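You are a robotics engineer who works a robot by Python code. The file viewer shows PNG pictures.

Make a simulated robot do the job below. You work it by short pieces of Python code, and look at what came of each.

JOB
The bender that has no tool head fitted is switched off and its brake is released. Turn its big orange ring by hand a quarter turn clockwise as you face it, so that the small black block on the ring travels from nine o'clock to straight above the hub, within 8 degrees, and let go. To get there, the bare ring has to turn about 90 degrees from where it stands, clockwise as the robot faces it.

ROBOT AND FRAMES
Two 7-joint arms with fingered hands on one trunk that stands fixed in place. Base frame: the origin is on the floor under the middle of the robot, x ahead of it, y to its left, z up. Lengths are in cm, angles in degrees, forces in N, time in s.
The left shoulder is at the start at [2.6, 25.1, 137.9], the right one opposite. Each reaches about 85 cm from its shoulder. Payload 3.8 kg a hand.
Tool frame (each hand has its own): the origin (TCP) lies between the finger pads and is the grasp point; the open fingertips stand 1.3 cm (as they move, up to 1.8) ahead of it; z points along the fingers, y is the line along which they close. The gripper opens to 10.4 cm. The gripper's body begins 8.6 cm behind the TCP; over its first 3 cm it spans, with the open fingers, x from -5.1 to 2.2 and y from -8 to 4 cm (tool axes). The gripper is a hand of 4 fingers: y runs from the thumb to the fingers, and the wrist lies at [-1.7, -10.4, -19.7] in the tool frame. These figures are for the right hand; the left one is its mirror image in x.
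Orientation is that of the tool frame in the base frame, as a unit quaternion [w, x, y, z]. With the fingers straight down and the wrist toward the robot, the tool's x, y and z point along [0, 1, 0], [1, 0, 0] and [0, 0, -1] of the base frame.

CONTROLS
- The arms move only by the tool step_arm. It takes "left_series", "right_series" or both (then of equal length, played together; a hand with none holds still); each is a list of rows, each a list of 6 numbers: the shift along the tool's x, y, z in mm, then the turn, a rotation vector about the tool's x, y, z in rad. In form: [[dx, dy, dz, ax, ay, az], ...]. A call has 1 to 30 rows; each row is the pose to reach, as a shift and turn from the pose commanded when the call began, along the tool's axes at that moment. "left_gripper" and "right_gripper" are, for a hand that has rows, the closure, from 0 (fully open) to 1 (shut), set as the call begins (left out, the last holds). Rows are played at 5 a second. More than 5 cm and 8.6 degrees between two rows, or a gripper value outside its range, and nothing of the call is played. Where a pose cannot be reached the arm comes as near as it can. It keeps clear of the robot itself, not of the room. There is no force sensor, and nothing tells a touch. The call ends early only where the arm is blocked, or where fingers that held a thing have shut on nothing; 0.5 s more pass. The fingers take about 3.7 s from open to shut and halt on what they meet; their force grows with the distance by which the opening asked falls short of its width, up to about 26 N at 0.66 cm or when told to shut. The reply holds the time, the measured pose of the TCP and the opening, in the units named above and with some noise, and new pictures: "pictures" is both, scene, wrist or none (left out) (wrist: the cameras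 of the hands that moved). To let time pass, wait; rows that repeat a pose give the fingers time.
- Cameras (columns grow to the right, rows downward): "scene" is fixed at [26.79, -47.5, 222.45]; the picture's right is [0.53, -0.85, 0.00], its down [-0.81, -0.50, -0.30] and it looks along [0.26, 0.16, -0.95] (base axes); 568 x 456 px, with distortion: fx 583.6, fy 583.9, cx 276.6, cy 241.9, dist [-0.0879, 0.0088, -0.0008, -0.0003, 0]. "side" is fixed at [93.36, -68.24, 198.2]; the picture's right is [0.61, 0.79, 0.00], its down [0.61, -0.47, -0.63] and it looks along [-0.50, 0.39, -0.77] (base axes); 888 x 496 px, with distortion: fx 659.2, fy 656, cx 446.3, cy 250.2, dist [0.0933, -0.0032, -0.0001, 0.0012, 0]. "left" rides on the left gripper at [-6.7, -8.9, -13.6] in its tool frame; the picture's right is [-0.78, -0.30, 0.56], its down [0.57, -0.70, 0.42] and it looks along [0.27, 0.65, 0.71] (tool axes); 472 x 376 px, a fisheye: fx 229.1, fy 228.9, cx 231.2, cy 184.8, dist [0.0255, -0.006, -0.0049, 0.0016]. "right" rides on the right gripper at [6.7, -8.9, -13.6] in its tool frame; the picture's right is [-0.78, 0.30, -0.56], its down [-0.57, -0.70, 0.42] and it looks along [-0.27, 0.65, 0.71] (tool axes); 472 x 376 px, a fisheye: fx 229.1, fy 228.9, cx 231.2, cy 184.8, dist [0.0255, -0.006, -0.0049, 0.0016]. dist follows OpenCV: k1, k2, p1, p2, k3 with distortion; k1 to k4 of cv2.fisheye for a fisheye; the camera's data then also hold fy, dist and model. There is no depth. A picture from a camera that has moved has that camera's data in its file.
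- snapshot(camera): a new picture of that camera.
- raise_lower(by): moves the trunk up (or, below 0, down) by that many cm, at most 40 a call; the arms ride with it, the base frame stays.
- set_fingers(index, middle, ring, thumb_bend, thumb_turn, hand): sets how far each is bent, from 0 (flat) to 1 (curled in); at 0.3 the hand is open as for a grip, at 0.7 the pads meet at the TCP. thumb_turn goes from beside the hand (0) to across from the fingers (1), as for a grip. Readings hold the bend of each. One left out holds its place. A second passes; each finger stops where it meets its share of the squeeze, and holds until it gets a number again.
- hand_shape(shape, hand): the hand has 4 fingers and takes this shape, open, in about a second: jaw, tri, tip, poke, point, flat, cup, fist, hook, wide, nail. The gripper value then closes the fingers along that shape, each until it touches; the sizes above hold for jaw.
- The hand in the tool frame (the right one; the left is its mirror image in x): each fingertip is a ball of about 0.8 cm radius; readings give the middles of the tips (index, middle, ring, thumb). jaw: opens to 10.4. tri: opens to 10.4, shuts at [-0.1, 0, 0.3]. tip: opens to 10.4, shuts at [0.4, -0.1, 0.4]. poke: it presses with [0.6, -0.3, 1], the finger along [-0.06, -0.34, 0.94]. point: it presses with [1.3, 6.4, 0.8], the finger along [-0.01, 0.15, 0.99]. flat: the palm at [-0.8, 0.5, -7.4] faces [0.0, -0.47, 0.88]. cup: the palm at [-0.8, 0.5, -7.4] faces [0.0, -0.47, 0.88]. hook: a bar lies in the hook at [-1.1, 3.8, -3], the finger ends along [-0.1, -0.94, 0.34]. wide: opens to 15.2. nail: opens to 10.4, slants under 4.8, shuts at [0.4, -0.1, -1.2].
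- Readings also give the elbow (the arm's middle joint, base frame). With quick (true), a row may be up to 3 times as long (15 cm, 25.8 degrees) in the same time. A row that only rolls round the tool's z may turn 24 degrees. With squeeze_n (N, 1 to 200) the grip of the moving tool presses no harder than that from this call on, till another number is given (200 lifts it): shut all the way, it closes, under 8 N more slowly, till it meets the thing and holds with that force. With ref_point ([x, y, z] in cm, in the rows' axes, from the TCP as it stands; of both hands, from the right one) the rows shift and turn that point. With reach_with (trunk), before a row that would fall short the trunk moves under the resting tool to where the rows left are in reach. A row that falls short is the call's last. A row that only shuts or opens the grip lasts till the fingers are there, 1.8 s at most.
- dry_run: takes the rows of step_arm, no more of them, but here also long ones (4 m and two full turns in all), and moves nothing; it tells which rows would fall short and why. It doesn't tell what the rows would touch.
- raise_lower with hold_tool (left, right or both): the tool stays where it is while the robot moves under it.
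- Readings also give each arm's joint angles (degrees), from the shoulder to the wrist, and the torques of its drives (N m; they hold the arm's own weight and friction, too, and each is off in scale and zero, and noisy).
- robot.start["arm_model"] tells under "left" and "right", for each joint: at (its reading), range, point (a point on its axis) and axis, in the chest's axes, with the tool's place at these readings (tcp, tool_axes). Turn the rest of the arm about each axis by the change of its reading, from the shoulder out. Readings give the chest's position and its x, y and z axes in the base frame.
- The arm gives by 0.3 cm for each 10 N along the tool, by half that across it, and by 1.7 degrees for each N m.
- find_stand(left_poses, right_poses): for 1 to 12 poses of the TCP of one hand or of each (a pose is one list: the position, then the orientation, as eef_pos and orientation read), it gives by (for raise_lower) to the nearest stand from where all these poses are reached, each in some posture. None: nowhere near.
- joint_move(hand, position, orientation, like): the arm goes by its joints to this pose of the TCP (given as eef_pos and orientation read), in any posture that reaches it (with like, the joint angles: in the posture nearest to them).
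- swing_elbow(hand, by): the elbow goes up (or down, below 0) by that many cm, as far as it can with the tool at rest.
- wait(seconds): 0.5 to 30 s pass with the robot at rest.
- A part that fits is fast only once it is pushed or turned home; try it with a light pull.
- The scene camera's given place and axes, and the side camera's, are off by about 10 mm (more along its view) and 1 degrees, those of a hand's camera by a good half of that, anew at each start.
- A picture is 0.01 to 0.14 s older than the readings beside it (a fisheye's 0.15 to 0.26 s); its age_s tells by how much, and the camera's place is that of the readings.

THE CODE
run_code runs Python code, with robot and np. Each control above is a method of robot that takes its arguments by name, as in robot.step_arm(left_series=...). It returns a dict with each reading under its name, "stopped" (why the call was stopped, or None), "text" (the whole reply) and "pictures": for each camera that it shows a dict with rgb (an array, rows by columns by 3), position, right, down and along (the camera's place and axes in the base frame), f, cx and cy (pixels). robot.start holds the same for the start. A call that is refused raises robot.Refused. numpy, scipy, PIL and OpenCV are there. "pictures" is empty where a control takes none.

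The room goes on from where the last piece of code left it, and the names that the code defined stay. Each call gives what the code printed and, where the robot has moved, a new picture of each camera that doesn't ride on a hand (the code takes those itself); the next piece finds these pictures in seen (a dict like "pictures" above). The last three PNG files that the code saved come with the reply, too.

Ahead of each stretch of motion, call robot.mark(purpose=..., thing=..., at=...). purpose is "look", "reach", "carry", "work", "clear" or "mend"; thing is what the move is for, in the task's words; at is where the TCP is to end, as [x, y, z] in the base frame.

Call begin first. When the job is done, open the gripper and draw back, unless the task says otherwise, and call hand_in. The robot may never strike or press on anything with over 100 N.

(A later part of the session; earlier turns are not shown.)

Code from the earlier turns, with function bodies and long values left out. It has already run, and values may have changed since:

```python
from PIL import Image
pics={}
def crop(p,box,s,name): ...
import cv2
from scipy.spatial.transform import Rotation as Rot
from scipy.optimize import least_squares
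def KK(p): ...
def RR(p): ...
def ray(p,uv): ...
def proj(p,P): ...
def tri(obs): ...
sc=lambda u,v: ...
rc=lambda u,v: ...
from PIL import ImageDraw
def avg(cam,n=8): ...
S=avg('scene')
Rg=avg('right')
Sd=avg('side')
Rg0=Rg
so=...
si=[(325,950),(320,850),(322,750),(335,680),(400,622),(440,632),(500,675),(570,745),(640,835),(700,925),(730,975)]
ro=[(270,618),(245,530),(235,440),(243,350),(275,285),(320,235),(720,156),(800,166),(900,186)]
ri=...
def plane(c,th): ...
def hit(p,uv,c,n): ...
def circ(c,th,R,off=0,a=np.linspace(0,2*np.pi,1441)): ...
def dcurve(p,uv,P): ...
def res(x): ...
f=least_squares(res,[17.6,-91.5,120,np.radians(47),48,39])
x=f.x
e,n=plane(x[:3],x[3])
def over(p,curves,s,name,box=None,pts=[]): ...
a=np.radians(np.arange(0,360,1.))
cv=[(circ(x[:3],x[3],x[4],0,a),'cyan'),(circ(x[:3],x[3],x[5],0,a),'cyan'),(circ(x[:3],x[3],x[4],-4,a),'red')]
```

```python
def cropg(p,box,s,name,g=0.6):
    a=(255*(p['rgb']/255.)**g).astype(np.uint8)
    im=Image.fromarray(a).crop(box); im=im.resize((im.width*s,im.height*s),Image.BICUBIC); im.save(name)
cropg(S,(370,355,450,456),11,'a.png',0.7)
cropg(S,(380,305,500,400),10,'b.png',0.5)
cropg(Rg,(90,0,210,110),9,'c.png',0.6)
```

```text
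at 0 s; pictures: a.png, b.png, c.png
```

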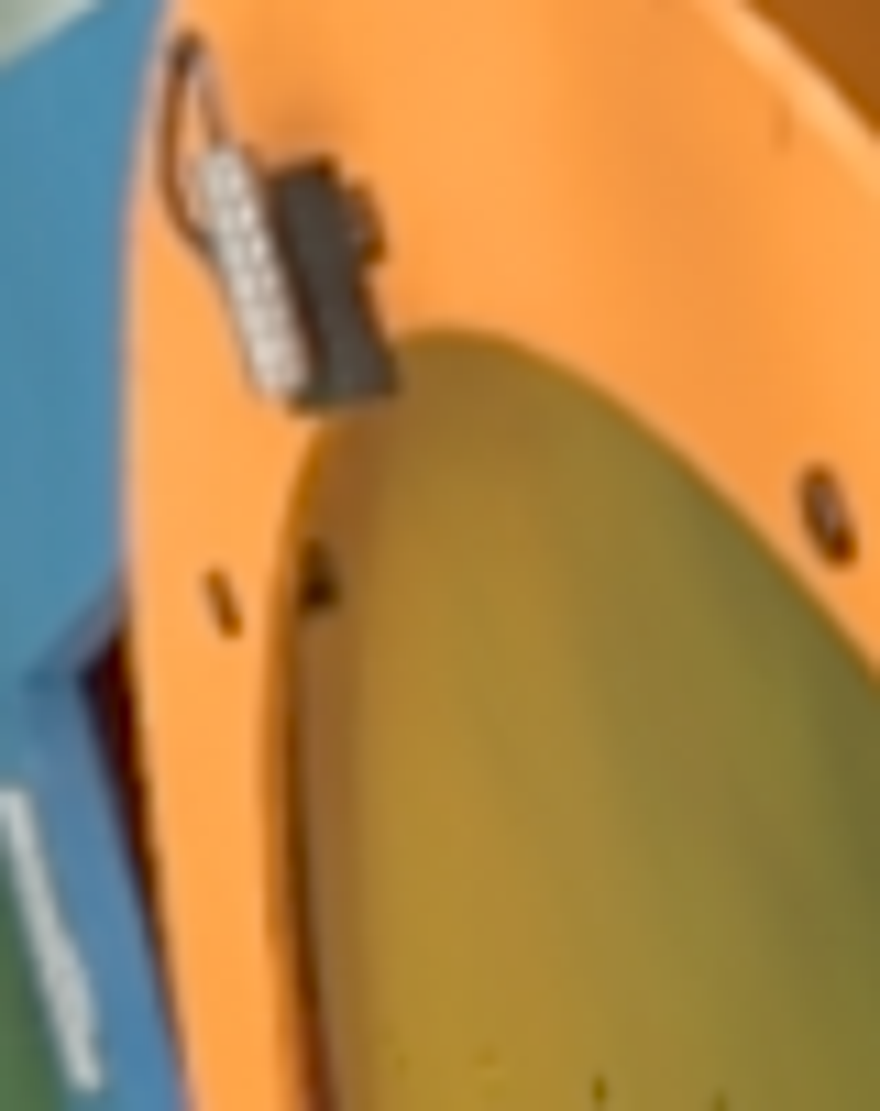

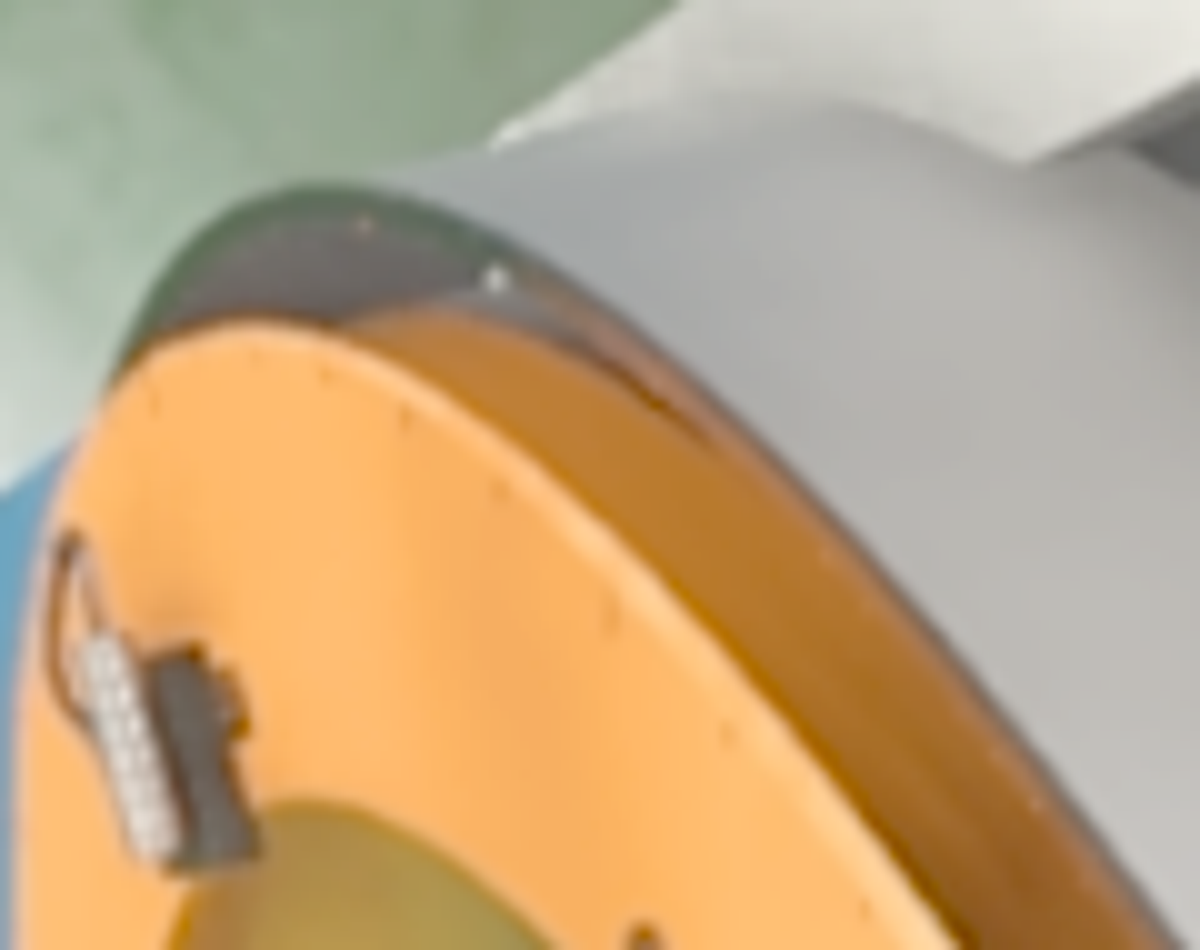

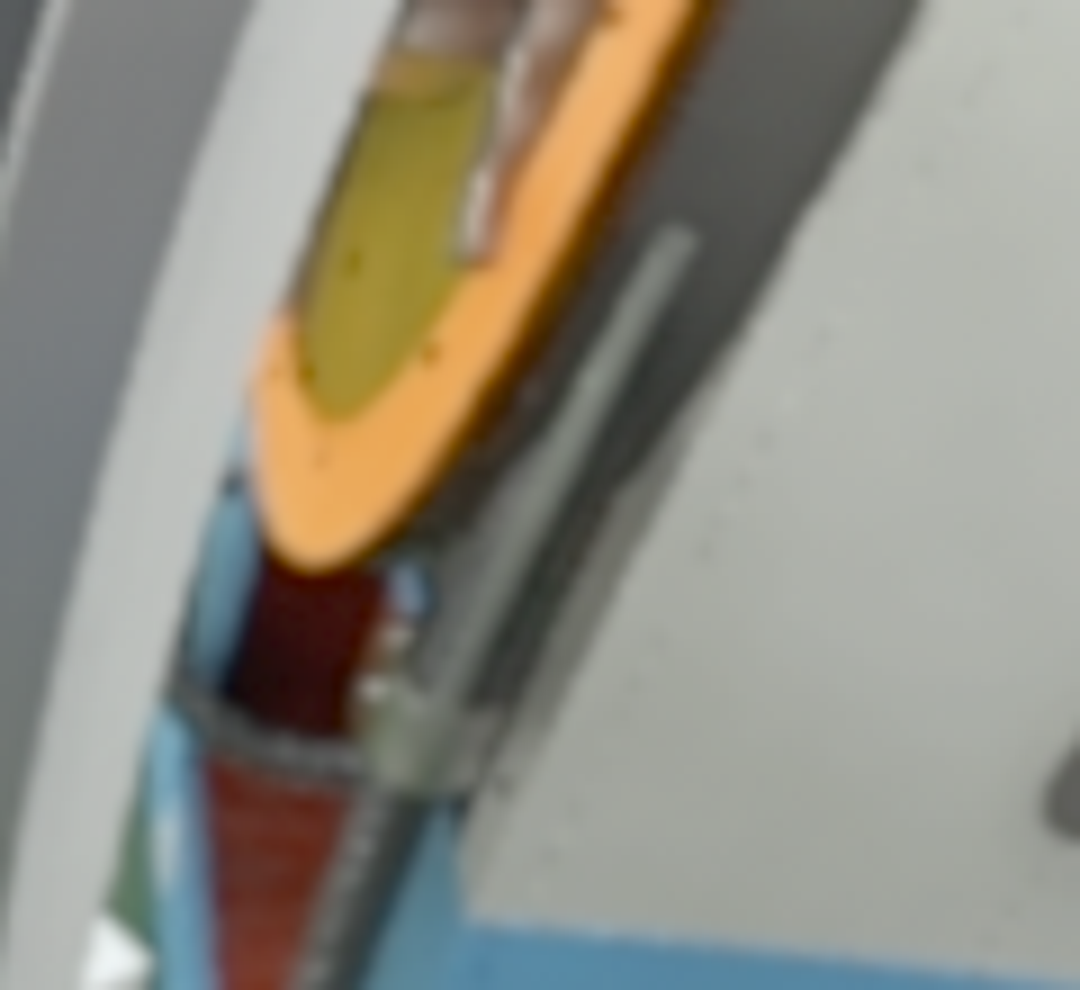

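```python
from scipy.ndimage import map_coordinates
Z=np.array([0,0,1.])
def pert(p,d):
    q=dict(p);R=Rot.from_rotvec(d[3:6]).as_matrix()
    q['position']=p['position']+d[:3]
    for k in ['right','down','along']: q[k]=R@p[k]
    return q
def edgepts(p,c,th,R,angs,w=3.5,off=0):
    # sub-pixel edge on the red channel along the curve normal
    im=p['rgb'].astype(float); g=im[...,0]
    out=[]
    for a in angs:
        q=proj(p,circ(c,th,R,off,np.radians([a,a+.2])));t=q[1]-q[0];t/=np.linalg.norm(t);nn=np.array([-t[1],t[0]])
        s=np.arange(-w,w+.01,.1);P=q[0]+s[:,None]*nn
        if P.min()<1 or P[:,0].max()>g.shape[1]-2 or P[:,1].max()>g.shape[0]-2: continue
        v=map_coordinates(g,[P[:,1],P[:,0]],order=3);dv=np.abs(np.gradient(v));i=np.argmax(dv)
        if dv[i]<1.5 or i<5 or i>len(s)-6: continue
        m=(np.abs(s-s[i])<1.2);ww=np.maximum(dv-0.4*dv[i],0)*m
        out.append(q[0]+nn*(s@ww/ww.sum()))
    return np.array(out)
c=x[:3];th=x[3]
E={}
E['So']=edgepts(S,c,th,x[4],list(range(-60,60,2)))
E['Si']=edgepts(S,c,th,x[5],list(range(-60,-16,2))+list(range(4,50,2)))
E['Ro']=edgepts(Rg,c,th,x[4],list(range(-80,-12,2))+list(range(19,28,1)))
E['Ri']=edgepts(Rg,c,th,x[5],list(range(-70,-12,2))+list(range(3,44,2)))
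print({k:len(v) for k,v in E.items()})
def blob(p,uv,r=3):
    g=p['rgb'].astype(float)[...,0];u,v=np.round(uv).astype(int);w=g[v-r:v+r+1,u-r:u+r+1]
    bg=np.median(np.r_[w[0],w[-1],w[:,0],w[:,-1]]);d=np.maximum(bg-w-0.3*(bg-w.min()),0);yy,xx=np.mgrid[v-r:v-r+w.shape[0],u-r:u-r+w.shape[1]]
    return np.array([(d*xx).sum(),(d*yy).sum()])/d.sum()
B={'S':[(1,blob(S,sc(575,710),7)),(-1,blob(S,sc(301,748),3))],'R':[(1,blob(Rg,rc(935,378),7)),(-1,blob(Rg,rc(305,388),3)),(-2,blob(Rg,rc(281,543),2))]}
def res2(y):
    c=y[:3];th=y[3];r=[]
    Sp=pert(S,y[8:14]);Rp=pert(Rg,y[14:20])
    for p,k in [(Sp,'S'),(Rp,'R')]:
        r+=list(dcurve(p,E[k+'o'],circ(c,th,y[4],-0.15))/.6)
        r+=list(dcurve(p,E[k+'i'],circ(c,th,y[5]))/.6)
        for j,u in B[k]:
            r+=list((proj(p,circ(c,th,y[6],0.1,np.array([y[7]+j*np.pi/6])))[0]-u)/.3)
    r+=list(y[8:11]/.7)+list(y[11:14]/.011)+list(y[14:17]/.35)+list(y[17:20]/.006)
    return np.array(r)
f2=least_squares(res2,np.r_[x,41,0,np.zeros(12)],loss='soft_l1')
y=f2.x;print(y[:8],np.degrees(y[[3,7]]),y[8:11],np.degrees(y[11:14]),y[14:17],np.degrees(y[17:20]),np.std(f2.fun))
print(np.sqrt(np.diag(np.linalg.inv(f2.jac.T@f2.jac)))[:8])
Sp=pert(S,y[8:14]);Rp=pert(Rg,y[14:20]);c=y[:3];th=y[3];e,n=plane(c,th)
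def loc(P):
    h=P-c;return np.array([h@e,h[2],h@n,np.hypot(h@e,h[2]),np.degrees(np.arctan2(h[2],h@e))])
sa=lambda u,v:(370+(u+.5)/11-.5,355+(v+.5)/11-.5)
sb=lambda u,v:(380+(u+.5)/10-.5,305+(v+.5)/10-.5)
for u in [(600,1085),(720,1102),(485,1060),(400,1062)]:
    for v in [(332,484),(395,498),(473,516),(569,531),(694,546),(851,554),(1041,547)]:
        X,er=tri([(Sp,sa(*u)),(Rp,rc(*v))]);print(u,v,loc(X),er)
print('block');print(loc(tri([(Sp,sc(381,654)),(Rp,rc(476,349))])[0]),loc(tri([(Sp,sc(330,660)),(Rp,rc(440,357))])[0]))
for o in [0,-1,-2,-3,-4,-5]:
    print(o,[loc(hit(Rp,rc(*v),c+o*n,n)[0])[:2] for v in [(332,484),(395,498),(473,516),(569,531),(694,546),(851,554),(1041,547)]])
# drum front edge
ds=[sb(*u) for u in [(120,350),(170,265),(250,202),(340,182),(440,203),(550,268),(700,390),(850,545),(1000,720),(1150,900)]]
dr=[rc(*u) for u in [(310,215),(370,165),(430,132),(800,97),(860,101)]]
g=least_squares(lambda z:np.r_[dcurve(Sp,np.array(ds),circ(c,th,z[0],z[1])),dcurve(Rp,np.array(dr),circ(c,th,z[0],z[1]))],[50,-3]);print('drum',g.x,g.fun)
sk=[sb(*u) for u in [(380,315),(450,308),(520,325),(600,365),(690,435)]]
g=least_squares(lambda z:dcurve(Sp,np.array(sk),circ(c,th,y[4],z[0])),[-3]);print('skirt',g.x,g.fun)
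```

```text
{'So': 52, 'Si': 35, 'Ro': 41, 'Ri': 47}
[ 17.65 -91.13 119.59   0.78  46.94  38.75  40.54   0.01] [44.89  0.43] [ 0.38 -0.2  -0.02] [-0.11 -0.31 -0.22] [-0.09  0.05  0.  ] [-0.44 -0.38  0.04] 1.5282013068808744
[0.61 0.9  0.91 0.01 0.82 0.7  0.73 0.01]
(600, 1085) (332, 484) [ 23.15 -36.1   -7.18  42.88 -57.33] [0.93, 0.93]
(600, 1085) (395, 498) [ 24.8  -22.36  -4.42  33.39 -42.04] [0.44, 0.44]
(600, 1085) (473, 516) [ 26.2  -10.24  -1.89  28.13 -21.34] [0.11, 0.11]
(600, 1085) (569, 531) [27.46  0.02  0.21 27.46  0.05] [0.25, 0.25]
(600, 1085) (694, 546) [28.59  9.36  2.16 30.08 18.13] [0.54, 0.54]
(600, 1085) (851, 554) [29.6  17.56  3.87 34.41 30.68] [0.8, 0.8]
(600, 1085) (1041, 547) [30.49 24.75  5.38 39.27 39.06] [1.04, 1.04]
(720, 1102) (332, 484) [ 21.22 -42.08 -10.49  47.13 -63.24] [1.55, 1.55]
(720, 1102) (395, 498) [ 23.15 -26.83  -7.24  35.44 -49.21] [0.95, 0.95]
(720, 1102) (473, 516) [ 24.81 -13.46  -4.26  28.22 -28.49] [0.54, 0.54]
(720, 1102) (569, 531) [26.26 -2.26 -1.82 26.36 -4.93] [0.12, 0.12]
(720, 1102) (694, 546) [27.57  7.84  0.43 28.66 15.87] [0.23, 0.23]
(720, 1102) (851, 554) [28.72 16.62  2.39 33.18 30.06] [0.53, 0.53]
(720, 1102) (1041, 547) [29.73 24.26  4.1  38.37 39.22] [0.8, 0.8]
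(485, 1060) (332, 484) [ 25.03 -30.39  -4.15  39.37 -50.53] [0.46, 0.46]
(485, 1060) (395, 498) [ 26.4  -18.09  -1.83  32.01 -34.42] [0.05, 0.05]
(485, 1060) (473, 516) [ 27.58  -7.15   0.32  28.49 -14.53] [0.22, 0.22]
(485, 1060) (569, 531) [28.65  2.23  2.11 28.74  4.45] [0.53, 0.53]
(485, 1060) (694, 546) [29.62 10.84  3.79 31.54 20.1 ] [0.78, 0.78]
(485, 1060) (851, 554) [30.49 18.47  5.28 35.65 31.2 ] [1.01, 1.01]
(485, 1060) (1041, 547) [31.27 25.23  6.6  40.18 38.89] [1.22, 1.22]
(400, 1062) (332, 484) [ 26.02 -26.95  -2.16  37.46 -46.  ] [0.02, 0.02]
(400, 1062) (395, 498) [ 27.27 -15.46  -0.1   31.35 -29.55] [0.37, 0.37]
(400, 1062) (473, 516) [ 28.33  -5.22   1.81  28.81 -10.43] [0.59, 0.59]
(400, 1062) (569, 531) [29.3   3.63  3.42 29.53  7.06] [0.86, 0.86]
(400, 1062) (694, 546) [30.19 11.79  4.93 32.41 21.34] [1.07, 1.07]
(400, 1062) (851, 554) [30.98 19.06  6.28 36.38 31.61] [1.27, 1.27]
(400, 1062) (1041, 547) [31.7  25.54  7.48 40.71 38.86] [1.45, 1.45]
block
[38.04 -1.43  0.13 38.06 -2.15] [38.32 -2.13  1.77 38.38 -3.18]
0 [array([ 27.81, -22.25]), array([ 27.82, -14.75]), array([27.61, -7.38]), array([27.61, -0.  ]), array([27.51,  7.58]), array([27.43, 15.19]), array([27.38, 22.76])]
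-1 [array([ 27. , -24.4]), array([ 27.01, -16.62]), array([26.79, -8.97]), array([26.79, -1.31]), array([26.68,  6.57]), array([26.6 , 14.46]), array([26.55, 22.32])]
-2 [array([ 26.19, -26.56]), array([ 26.2 , -18.49]), array([ 25.97, -10.56]), array([25.97, -2.62]), array([25.86,  5.55]), array([25.78, 13.73]), array([25.72, 21.88])]
-3 [array([ 25.38, -28.71]), array([ 25.39, -20.35]), array([ 25.15, -12.15]), array([25.15, -3.92]), array([25.04,  4.53]), array([24.95, 13.  ]), array([24.89, 21.44])]
-4 [array([ 24.56, -30.87]), array([ 24.58, -22.22]), array([ 24.33, -13.73]), array([24.33, -5.23]), array([24.21,  3.51]), array([24.12, 12.27]), array([24.06, 20.99])]
-5 [array([ 23.75, -33.02]), array([ 23.77, -24.09]), array([ 23.51, -15.32]), array([23.51, -6.54]), array([23.39,  2.49]), array([23.3 , 11.55]), array([23.23, 20.55])]
drum [48.79 -1.69] [ 0.04  0.04 -0.13 -0.75 -0.97 -0.25  0.23  0.68  0.74 -0.18  0.73  0.95  0.36  0.09 -0.6 ]
skirt [-2.33] [ 2.43  0.64 -0.26 -0.67 -0.29]
at 0 s; pictures: none, as the robot has not moved
```

```python
def q2R(q): return Rot.from_quat([q[1],q[2],q[3],q[0]]).as_matrix()
def R2q(R):
    q=Rot.from_matrix(R).as_quat();return [q[3],q[0],q[1],q[2]]
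def ringpose(a,off=0,sgn=1,r=None):
    r=r or (Ro+Ri)/2
    a=np.radians(a);rad=np.cos(a)*e+np.sin(a)*Z;z=-n;yy=sgn*rad
    return c+r*rad+off*n,np.c_[np.cross(yy,z),yy,z]
def rows(cur,poses):
    P0,R0=cur
    return [list(map(float,np.r_[10*R0.T@(P-P0),Rot.from_matrix(R0.T@R).as_rotvec()])) for P,R in poses]
Ro,Ri=y[4],y[5]
st=robot.start
cur=(np.array(st['right_eef_pos']),q2R(st['right_orientation']))
for sgn in [1,-1]:
  for a0 in [-40,-25,15]:
    ps=[ringpose(a0,10,sgn),ringpose(a0,0,sgn)]+[ringpose(a0+d,0,sgn) for d in np.arange(8,97,8)]
    try:
        r=robot.dry_run(right_series=rows(cur,ps));print(sgn,a0,r['text'])
    except robot.Refused as ex: print(sgn,a0,ex)
print(r.keys())
```

```text
1 -40 every row is in reach
right fingertips at the last pose, as now bent (base frame): [[37.7, -71.2, 159.4], [36.4, -72.6, 160.8], [34.7, -73.8, 162.0], [32.1, -76.5, 150.2]]
1 -25 every row is in reach
right fingertips at the last pose, as now bent (base frame): [[29.7, -79.2, 165.4], [28.2, -80.7, 166.2], [26.3, -82.1, 166.9], [26.0, -82.5, 154.5]]
1 15 every row is in reach
right fingertips at the last pose, as now bent (base frame): [[6.0, -102.6, 165.6], [4.5, -104.3, 164.9], [2.7, -105.5, 163.9], [8.1, -100.3, 154.1]]
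-1 -40 right hand would fall short: row 1, 2, 3, 4, 5 (row 1: joint 7 at its end (1 is at the shoulder); short by 6.4 cm and 15.0 degrees; another posture of the arm reaches the last pose; with reach_with the robot looks for a place from which the rows are in reach)
right fingertips at the last pose, as now bent (base frame): [[31.6, -77.3, 151.0], [33.0, -76.1, 149.6], [34.1, -74.3, 148.3], [36.9, -71.7, 160.2]]
-1 -25 right hand would fall short: row 1, 2, 3, 13, 14 (row 1: joint 7 at its end (1 is at the shoulder); short by 1.5 cm and 5.0 degrees; another posture of the arm reaches the last pose; with reach_with the robot looks for a place from which the rows are in reach)
right fingertips at the last pose, as now bent (base frame): [[25.4, -83.5, 155.0], [27.0, -82.0, 154.1], [28.3, -80.1, 153.5], [28.8, -79.8, 165.9]]
-1 15 right hand would fall short: row 1, 2, 3, 4, 5, 6, 8, 9, 10, 11, 12, 13, 14 (row 1: joint 4 at its end (1 is at the shoulder); short by 6.8 cm and 77.0 degrees; no clear posture reaches the last pose from here; with reach_with the robot looks for a place from which the rows are in reach)
right fingertips at the last pose, as now bent (base frame): [[7.4, -101.3, 153.7], [9.1, -99.8, 154.5], [10.3, -97.9, 155.4], [5.0, -103.3, 165.3]]
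dict_keys(['stopped', 'text', 'right hand would fall short', 'right fingertips at the last pose, as now bent (base frame)', 'pictures'])
at 0 s; pictures: scene, side
```

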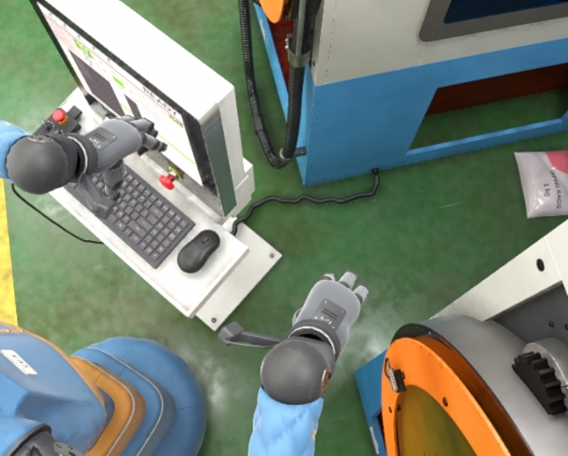

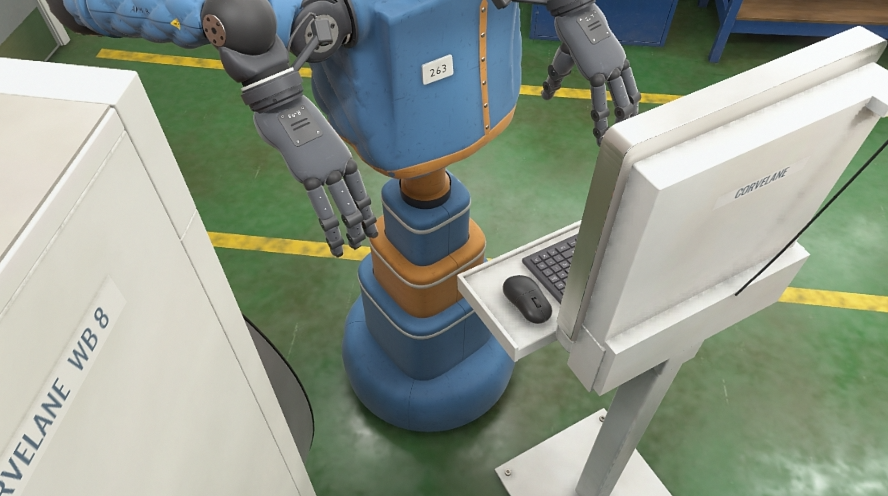

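```python
AM=st['arm_model']['right']
CA=np.array(st['chest axes']).T;CP=np.array(st['chest position'])
def fk(q,CA=CA,CP=CP):
    R=np.eye(3);t=np.zeros(3);pts=[]
    for i in range(7):
        p=np.array(AM['point'][i]);pts.append(R@p+t)
        Ri_=Rot.from_rotvec(np.array(AM['axis'][i])*np.radians(q[i]-AM['at'][i])).as_matrix()
        t=R@(p-Ri_@p)+t;R=R@Ri_
    return CP+CA@(R@np.array(AM['tcp'])+t),CA@R@np.array(AM['tool_axes']).T,[CP+CA@p for p in pts]
print(fk(AM['at']))
lo,hi=np.array(AM['range']).T
def ik(P,R,q0):
    def r(q):
        p,Rr,_=fk(q);return np.r_[p-P,30*Rot.from_matrix(Rr.T@R).as_rotvec(),0.003*(q-q0),0.0007*(q-(lo+hi)/2)]
    return least_squares(r,q0,bounds=(lo,hi)).x
def interp(A,Bp,N,ease=False):
    rv=Rot.from_matrix(A[1].T@Bp[1]).as_rotvec();out=[]
    for i in range(1,N+1):
        s=i/N
        if ease: s=0.5*s+0.5*(3*s*s-2*s**3)
        out.append((A[0]+s*(Bp[0]-A[0]),A[1]@Rot.from_rotvec(s*rv).as_matrix()))
    return out
for a0 in [10,-25]:
    q=np.array(AM['at'])
    print('a0',a0)
    for P,R in interp(cur,ringpose(a0,8),5)+[ringpose(a0+d,0) for d in np.linspace(0,93,7)]:
        q=ik(P,R,q);p,_,pts=fk(q);print(q.round(),round(np.linalg.norm(p-P),2),'tcp',loc(P)[:3],'elbow',loc(pts[3])[:3],'wrist',loc(pts[5])[:3])
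```

```text
(array([ 42.36, -44.26, 140.6 ]), array([[-0.,  1.,  0.],
       [ 1.,  0., -0.],
       [-0.,  0., -1.]]), [array([  2.61, -18.1 , 137.95]), array([  2.61, -25.  , 137.95]), array([  2.24, -33.77, 142.01]), array([  4.13, -53.9 , 152.47]), array([ 13.44, -53.05, 155.94]), array([ 31.89, -45.95, 160.23]), array([ 35.21, -45.94, 155.85])])
a0 10
[ 18. 109.   4. 117.  86. -64.  21.] 0.0 tcp [48.91 18.13 13.87] elbow [14.33 29.29 36.06] wrist [41.28 35.93 24.94]
[ 33. 113. -20. 129.  63. -51.  24.] 0.0 tcp [47.23 15.46 12.4 ] elbow [12.11 29.65 38.78] wrist [39.88 29.93 27.71]
[ 43. 114. -43. 136.  27. -44.  34.] 0.0 tcp [45.55 12.79 10.93] elbow [10.45 28.17 40.2 ] wrist [37.76 22.82 29.28]
[ 50. 113. -66. 137. -16. -43.  48.] 0.0 tcp [43.87 10.11  9.47] elbow [ 9.48 25.95 40.55] wrist [34.97 15.09 29.31]
[ 46. 110. -80. 129. -57. -51.  63.] 0.0 tcp [42.19  7.44  8.  ] elbow [10.08 24.56 39.11] wrist [31.63  7.29 27.65]
[ 47. 102. -75. 112. -60. -40.  70.] 0.0 tcp [42.19  7.44  0.  ] elbow [11.63 21.83 36.46] wrist [31.62  7.29 19.65]
[ 55. 112. -71. 114. -60. -36.  87.] 0.0 tcp [38.67 18.45 -0.  ] elbow [ 9.16 24.62 40.51] wrist [28.53 15.48 19.65]
[ 66. 119. -69. 111. -62. -30. 106.] 0.0 tcp [32.34 28.11 -0.  ] elbow [ 7.02 24.79 44.59] wrist [23.36 22.54 19.66]
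[ 78. 122. -68. 102. -70. -21. 127.] 0.0 tcp [23.65 35.73 -0.  ] elbow [ 5.67 22.63 47.02] wrist [16.49 27.96 19.66]
[ 77. 125. -64.  88. -85. -21. 161.] 0.0 tcp [13.24 40.75 -0.  ] elbow [ 5.39 23.59 48.37] wrist [ 8.43 31.35 19.66]
[ 90. 121. -63.  76. -90. -11. 172.] 1.09 tcp [ 1.87 42.8   0.  ] elbow [ 5.39 19.99 47.11] wrist [ 2.07 32.48 20.15]
[126. 102. -48.  41. -57.  28. 110.] 0.01 tcp [-9.64 41.75 -0.  ] elbow [ 9.99 17.39 38.24] wrist [-8.93 31.21 19.66]
a0 -25
[ 17. 109.  -2. 119.  85. -61.  16.] 0.0 tcp [48.24 13.02 13.87] elbow [14.51 29.07 35.76] wrist [41.78 31.91 23.83]
[ 23. 111. -26. 130.  54. -48.  19.] 0.0 tcp [45.88  5.24 12.4 ] elbow [13.48 28.9  36.75] wrist [40.56 22.   26.14]
[ 23. 106. -48. 132.  11. -45.  28.] 0.0 tcp [43.53 -2.54 10.93] elbow [13.25 25.57 35.61] wrist [38.18 11.03 27.82]
[ 14.  98. -60. 123. -30. -48.  35.] 0.0 tcp [ 41.18 -10.32   9.47] elbow [13.96 20.36 33.85] wrist [34.63 -0.54 28.42]
[  7.  85. -66. 103. -62. -52.  39.] 0.0 tcp [ 38.83 -18.11   8.  ] elbow [14.85 12.86 33.6 ] wrist [ 30.08 -12.17  27.65]
[ 13.  80. -62.  87. -69. -38.  48.] 0.0 tcp [ 38.83 -18.11   0.  ] elbow [16.16 10.62 33.09] wrist [ 30.08 -12.17  19.65]
[ 16.  90. -58. 101. -63. -42.  56.] 0.0 tcp [42.26 -7.07  0.  ] elbow [14.77 16.5  33.11] wrist [32.24 -3.69 19.65]
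[ 22. 102. -57. 110. -60. -45.  70.] 0.0 tcp [42.61  4.48  0.  ] elbow [13.37 22.85 34.77] wrist [32.06  5.07 19.65]
[ 33. 113. -59. 114. -60. -45.  89.] 0.0 tcp [39.86 15.7  -0.  ] elbow [11.47 27.86 38.62] wrist [29.54 13.45 19.65]
[ 45. 121. -61. 112. -62. -41. 109.] 0.0 tcp [34.22 25.78 -0.  ] elbow [ 9.17 29.82 43.46] wrist [24.87 20.85 19.66]
[ 57. 126. -63. 105. -67. -35. 131.] 0.0 tcp [26.08 33.99 -0.  ] elbow [ 7.21 29.05 47.28] wrist [18.4  26.74 19.66]
[ 63. 128. -63.  92. -76. -30. 157.] 0.0 tcp [16.05 39.73 -0.  ] elbow [ 6.25 27.95 49.11] wrist [10.59 30.68 19.66]
at 0 s; pictures: none, as the robot has not moved
```

```python
A0=-25
path=interp(cur,ringpose(A0,7),16,True)
path=[(P+n*3.5*np.sin(np.pi*(i+1)/16),R) for i,(P,R) in enumerate(path)]
box=np.array([[a,b,d] for a in(-5.1,2.5) for b in(-6.9,7.5) for d in(-12.9,1.3)]+[[8,-9,-13]])
print([round(min(loc(P+R@b)[2] for b in box),1) for P,R in path])
print(robot.dry_run(right_series=rows(cur,path))['text'])
robot.mark(purpose='reach',thing='big orange ring of the bender without a tool head',at=[float(v) for v in ringpose(A0,0)[0]])
cmd=cur
def go(poses,**kw):
    global cmd,last
    r=robot.step_arm(right_series=rows(cmd,poses),**kw);cmd=poses[-1];last=r
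    P=np.array(r['right_eef_pos']);R=q2R(r['right_orientation'])
    print('stopped',r['stopped'],'t',r['clock'],'tcp',P,'loc',loc(P),'err(tool)',cmd[1].T@(P-cmd[0]),np.degrees(Rot.from_matrix(cmd[1].T@R).as_rotvec()))
    for k in ['right_finger_gap','right_bend','right_fingertips','right_joint angles','right_joint torques','right_elbow','chest position','left_eef_pos']: print(' ',k,r.get(k))
    return r
go(path[:9])
R1=avg('right');S1=avg('scene')
a=np.radians(np.arange(0,360,1.))
def cvs(): return [(circ(c,th,Ro,0,a),'cyan'),(circ(c,th,Ri,0,a),'cyan')]
over(pert(R1,y[14:20]*0),cvs(),3,'a.png')
```

```text
[np.float64(6.8), np.float64(7.1), np.float64(7.4), np.float64(7.6), np.float64(7.8), np.float64(7.9), np.float64(8.1), np.float64(8.1), np.float64(8.1), np.float64(8.1), np.float64(7.9), np.float64(7.7), np.float64(7.3), np.float64(6.8), np.float64(6.3), np.float64(5.7)]
every row is in reach
right fingertips at the last pose, as now bent (base frame): [[43.8, -55.5, 98.0], [44.6, -54.8, 100.0], [45.0, -53.8, 102.2], [36.3, -62.5, 104.1]]
stopped None t 3.0 tcp [ 38.76 -50.14 117.86] loc [43.89 -1.73 14.15 43.92 -2.25] err(tool) [ 0.16  0.05 -0.15] [0.36 0.16 0.17]
  right_finger_gap 10.36
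  right_bend [0.3, 0.3, 0.3, 0.3, 0.98]
  right_fingertips [[1.23, 5.89, 0.35], [-1.06, 6.02, 0.4], [-3.54, 5.9, 0.0], [0.03, -6.02, 0.14]]
  right_joint angles [29.3, 107.8, -51.6, 139.6, 14.7, -50.5, 27.8]
  right_joint torques [4.75, 7.53, 5.76, -0.25, -0.54, -0.24, 0.06]
  right_elbow [0.81, -56.37, 145.66]
  chest position [0.91, -0.17, 137.85]
  left_eef_pos [47.51, -8.02, 138.97]
at 3 s; pictures: scene, side, a.png
```

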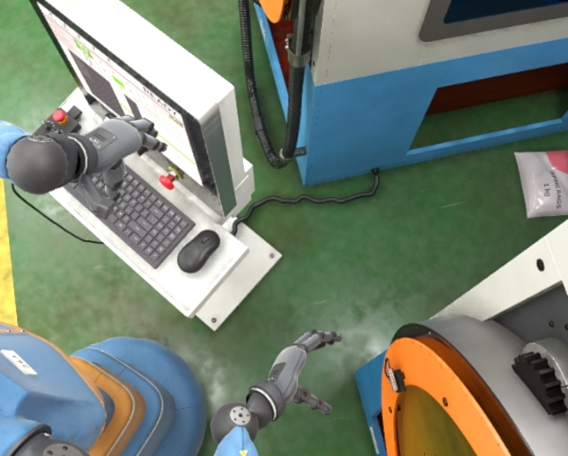

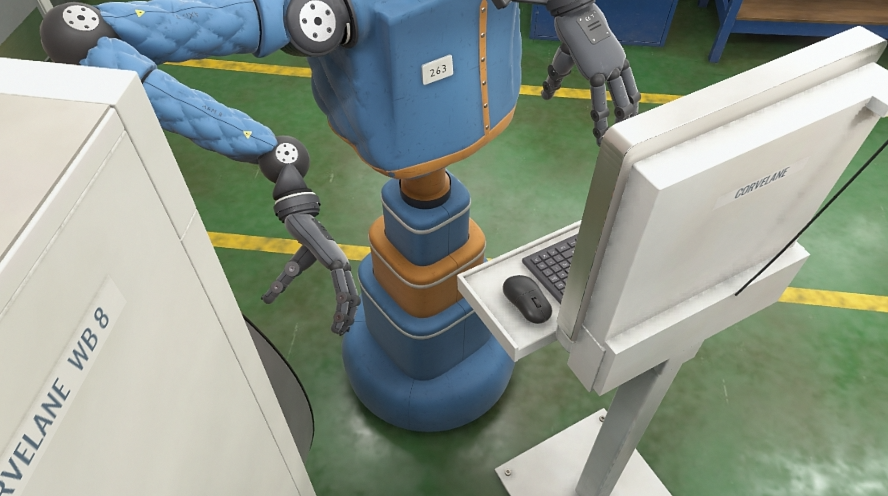

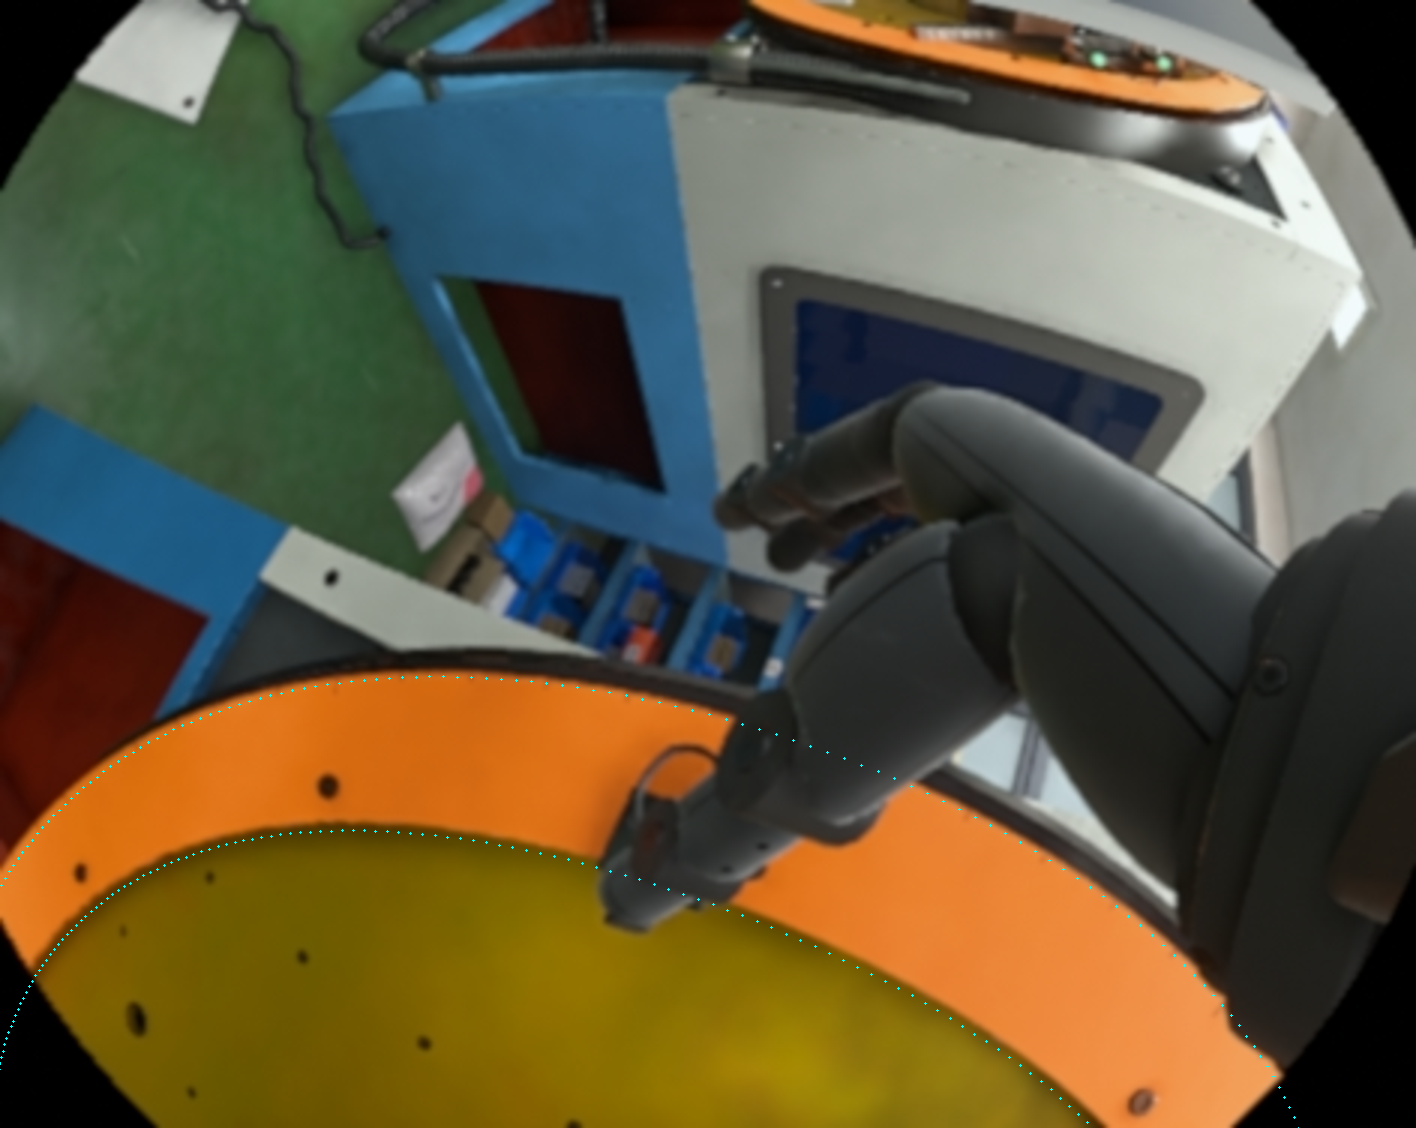

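```python
r1=last
go(path[9:])
r2=last
R2=avg('right');S2=avg('scene');Sd2=avg('side')
over(R2,cvs(),3,'a.png');over(Rg0,[],3,'b.png');over(S2,[],3,'c.png')
```

```text
stopped None t 4.8 tcp [ 40.   -58.53 101.58] loc [ 38.84 -18.01   7.33  42.81 -24.87] err(tool) [-0.1  -0.03 -0.33] [-0.24 -0.1   0.  ]
  right_finger_gap 10.36
  right_bend [0.3, 0.3, 0.3, 0.3, 0.98]
  right_fingertips [[1.23, 5.89, 0.35], [-1.06, 6.02, 0.4], [-3.54, 5.9, 0.0], [0.03, -6.02, 0.14]]
  right_joint angles [16.5, 85.5, -75.3, 103.7, -61.9, -52.4, 39.6]
  right_joint torques [4.78, 10.07, 4.46, 0.49, -0.28, -0.9, -0.03]
  right_elbow [4.66, -57.0, 132.98]
  chest position [0.92, -0.2, 137.85]
  left_eef_pos [47.51, -8.01, 138.97]
at 5 s; pictures: scene, side, a.png, b.png, c.png
```

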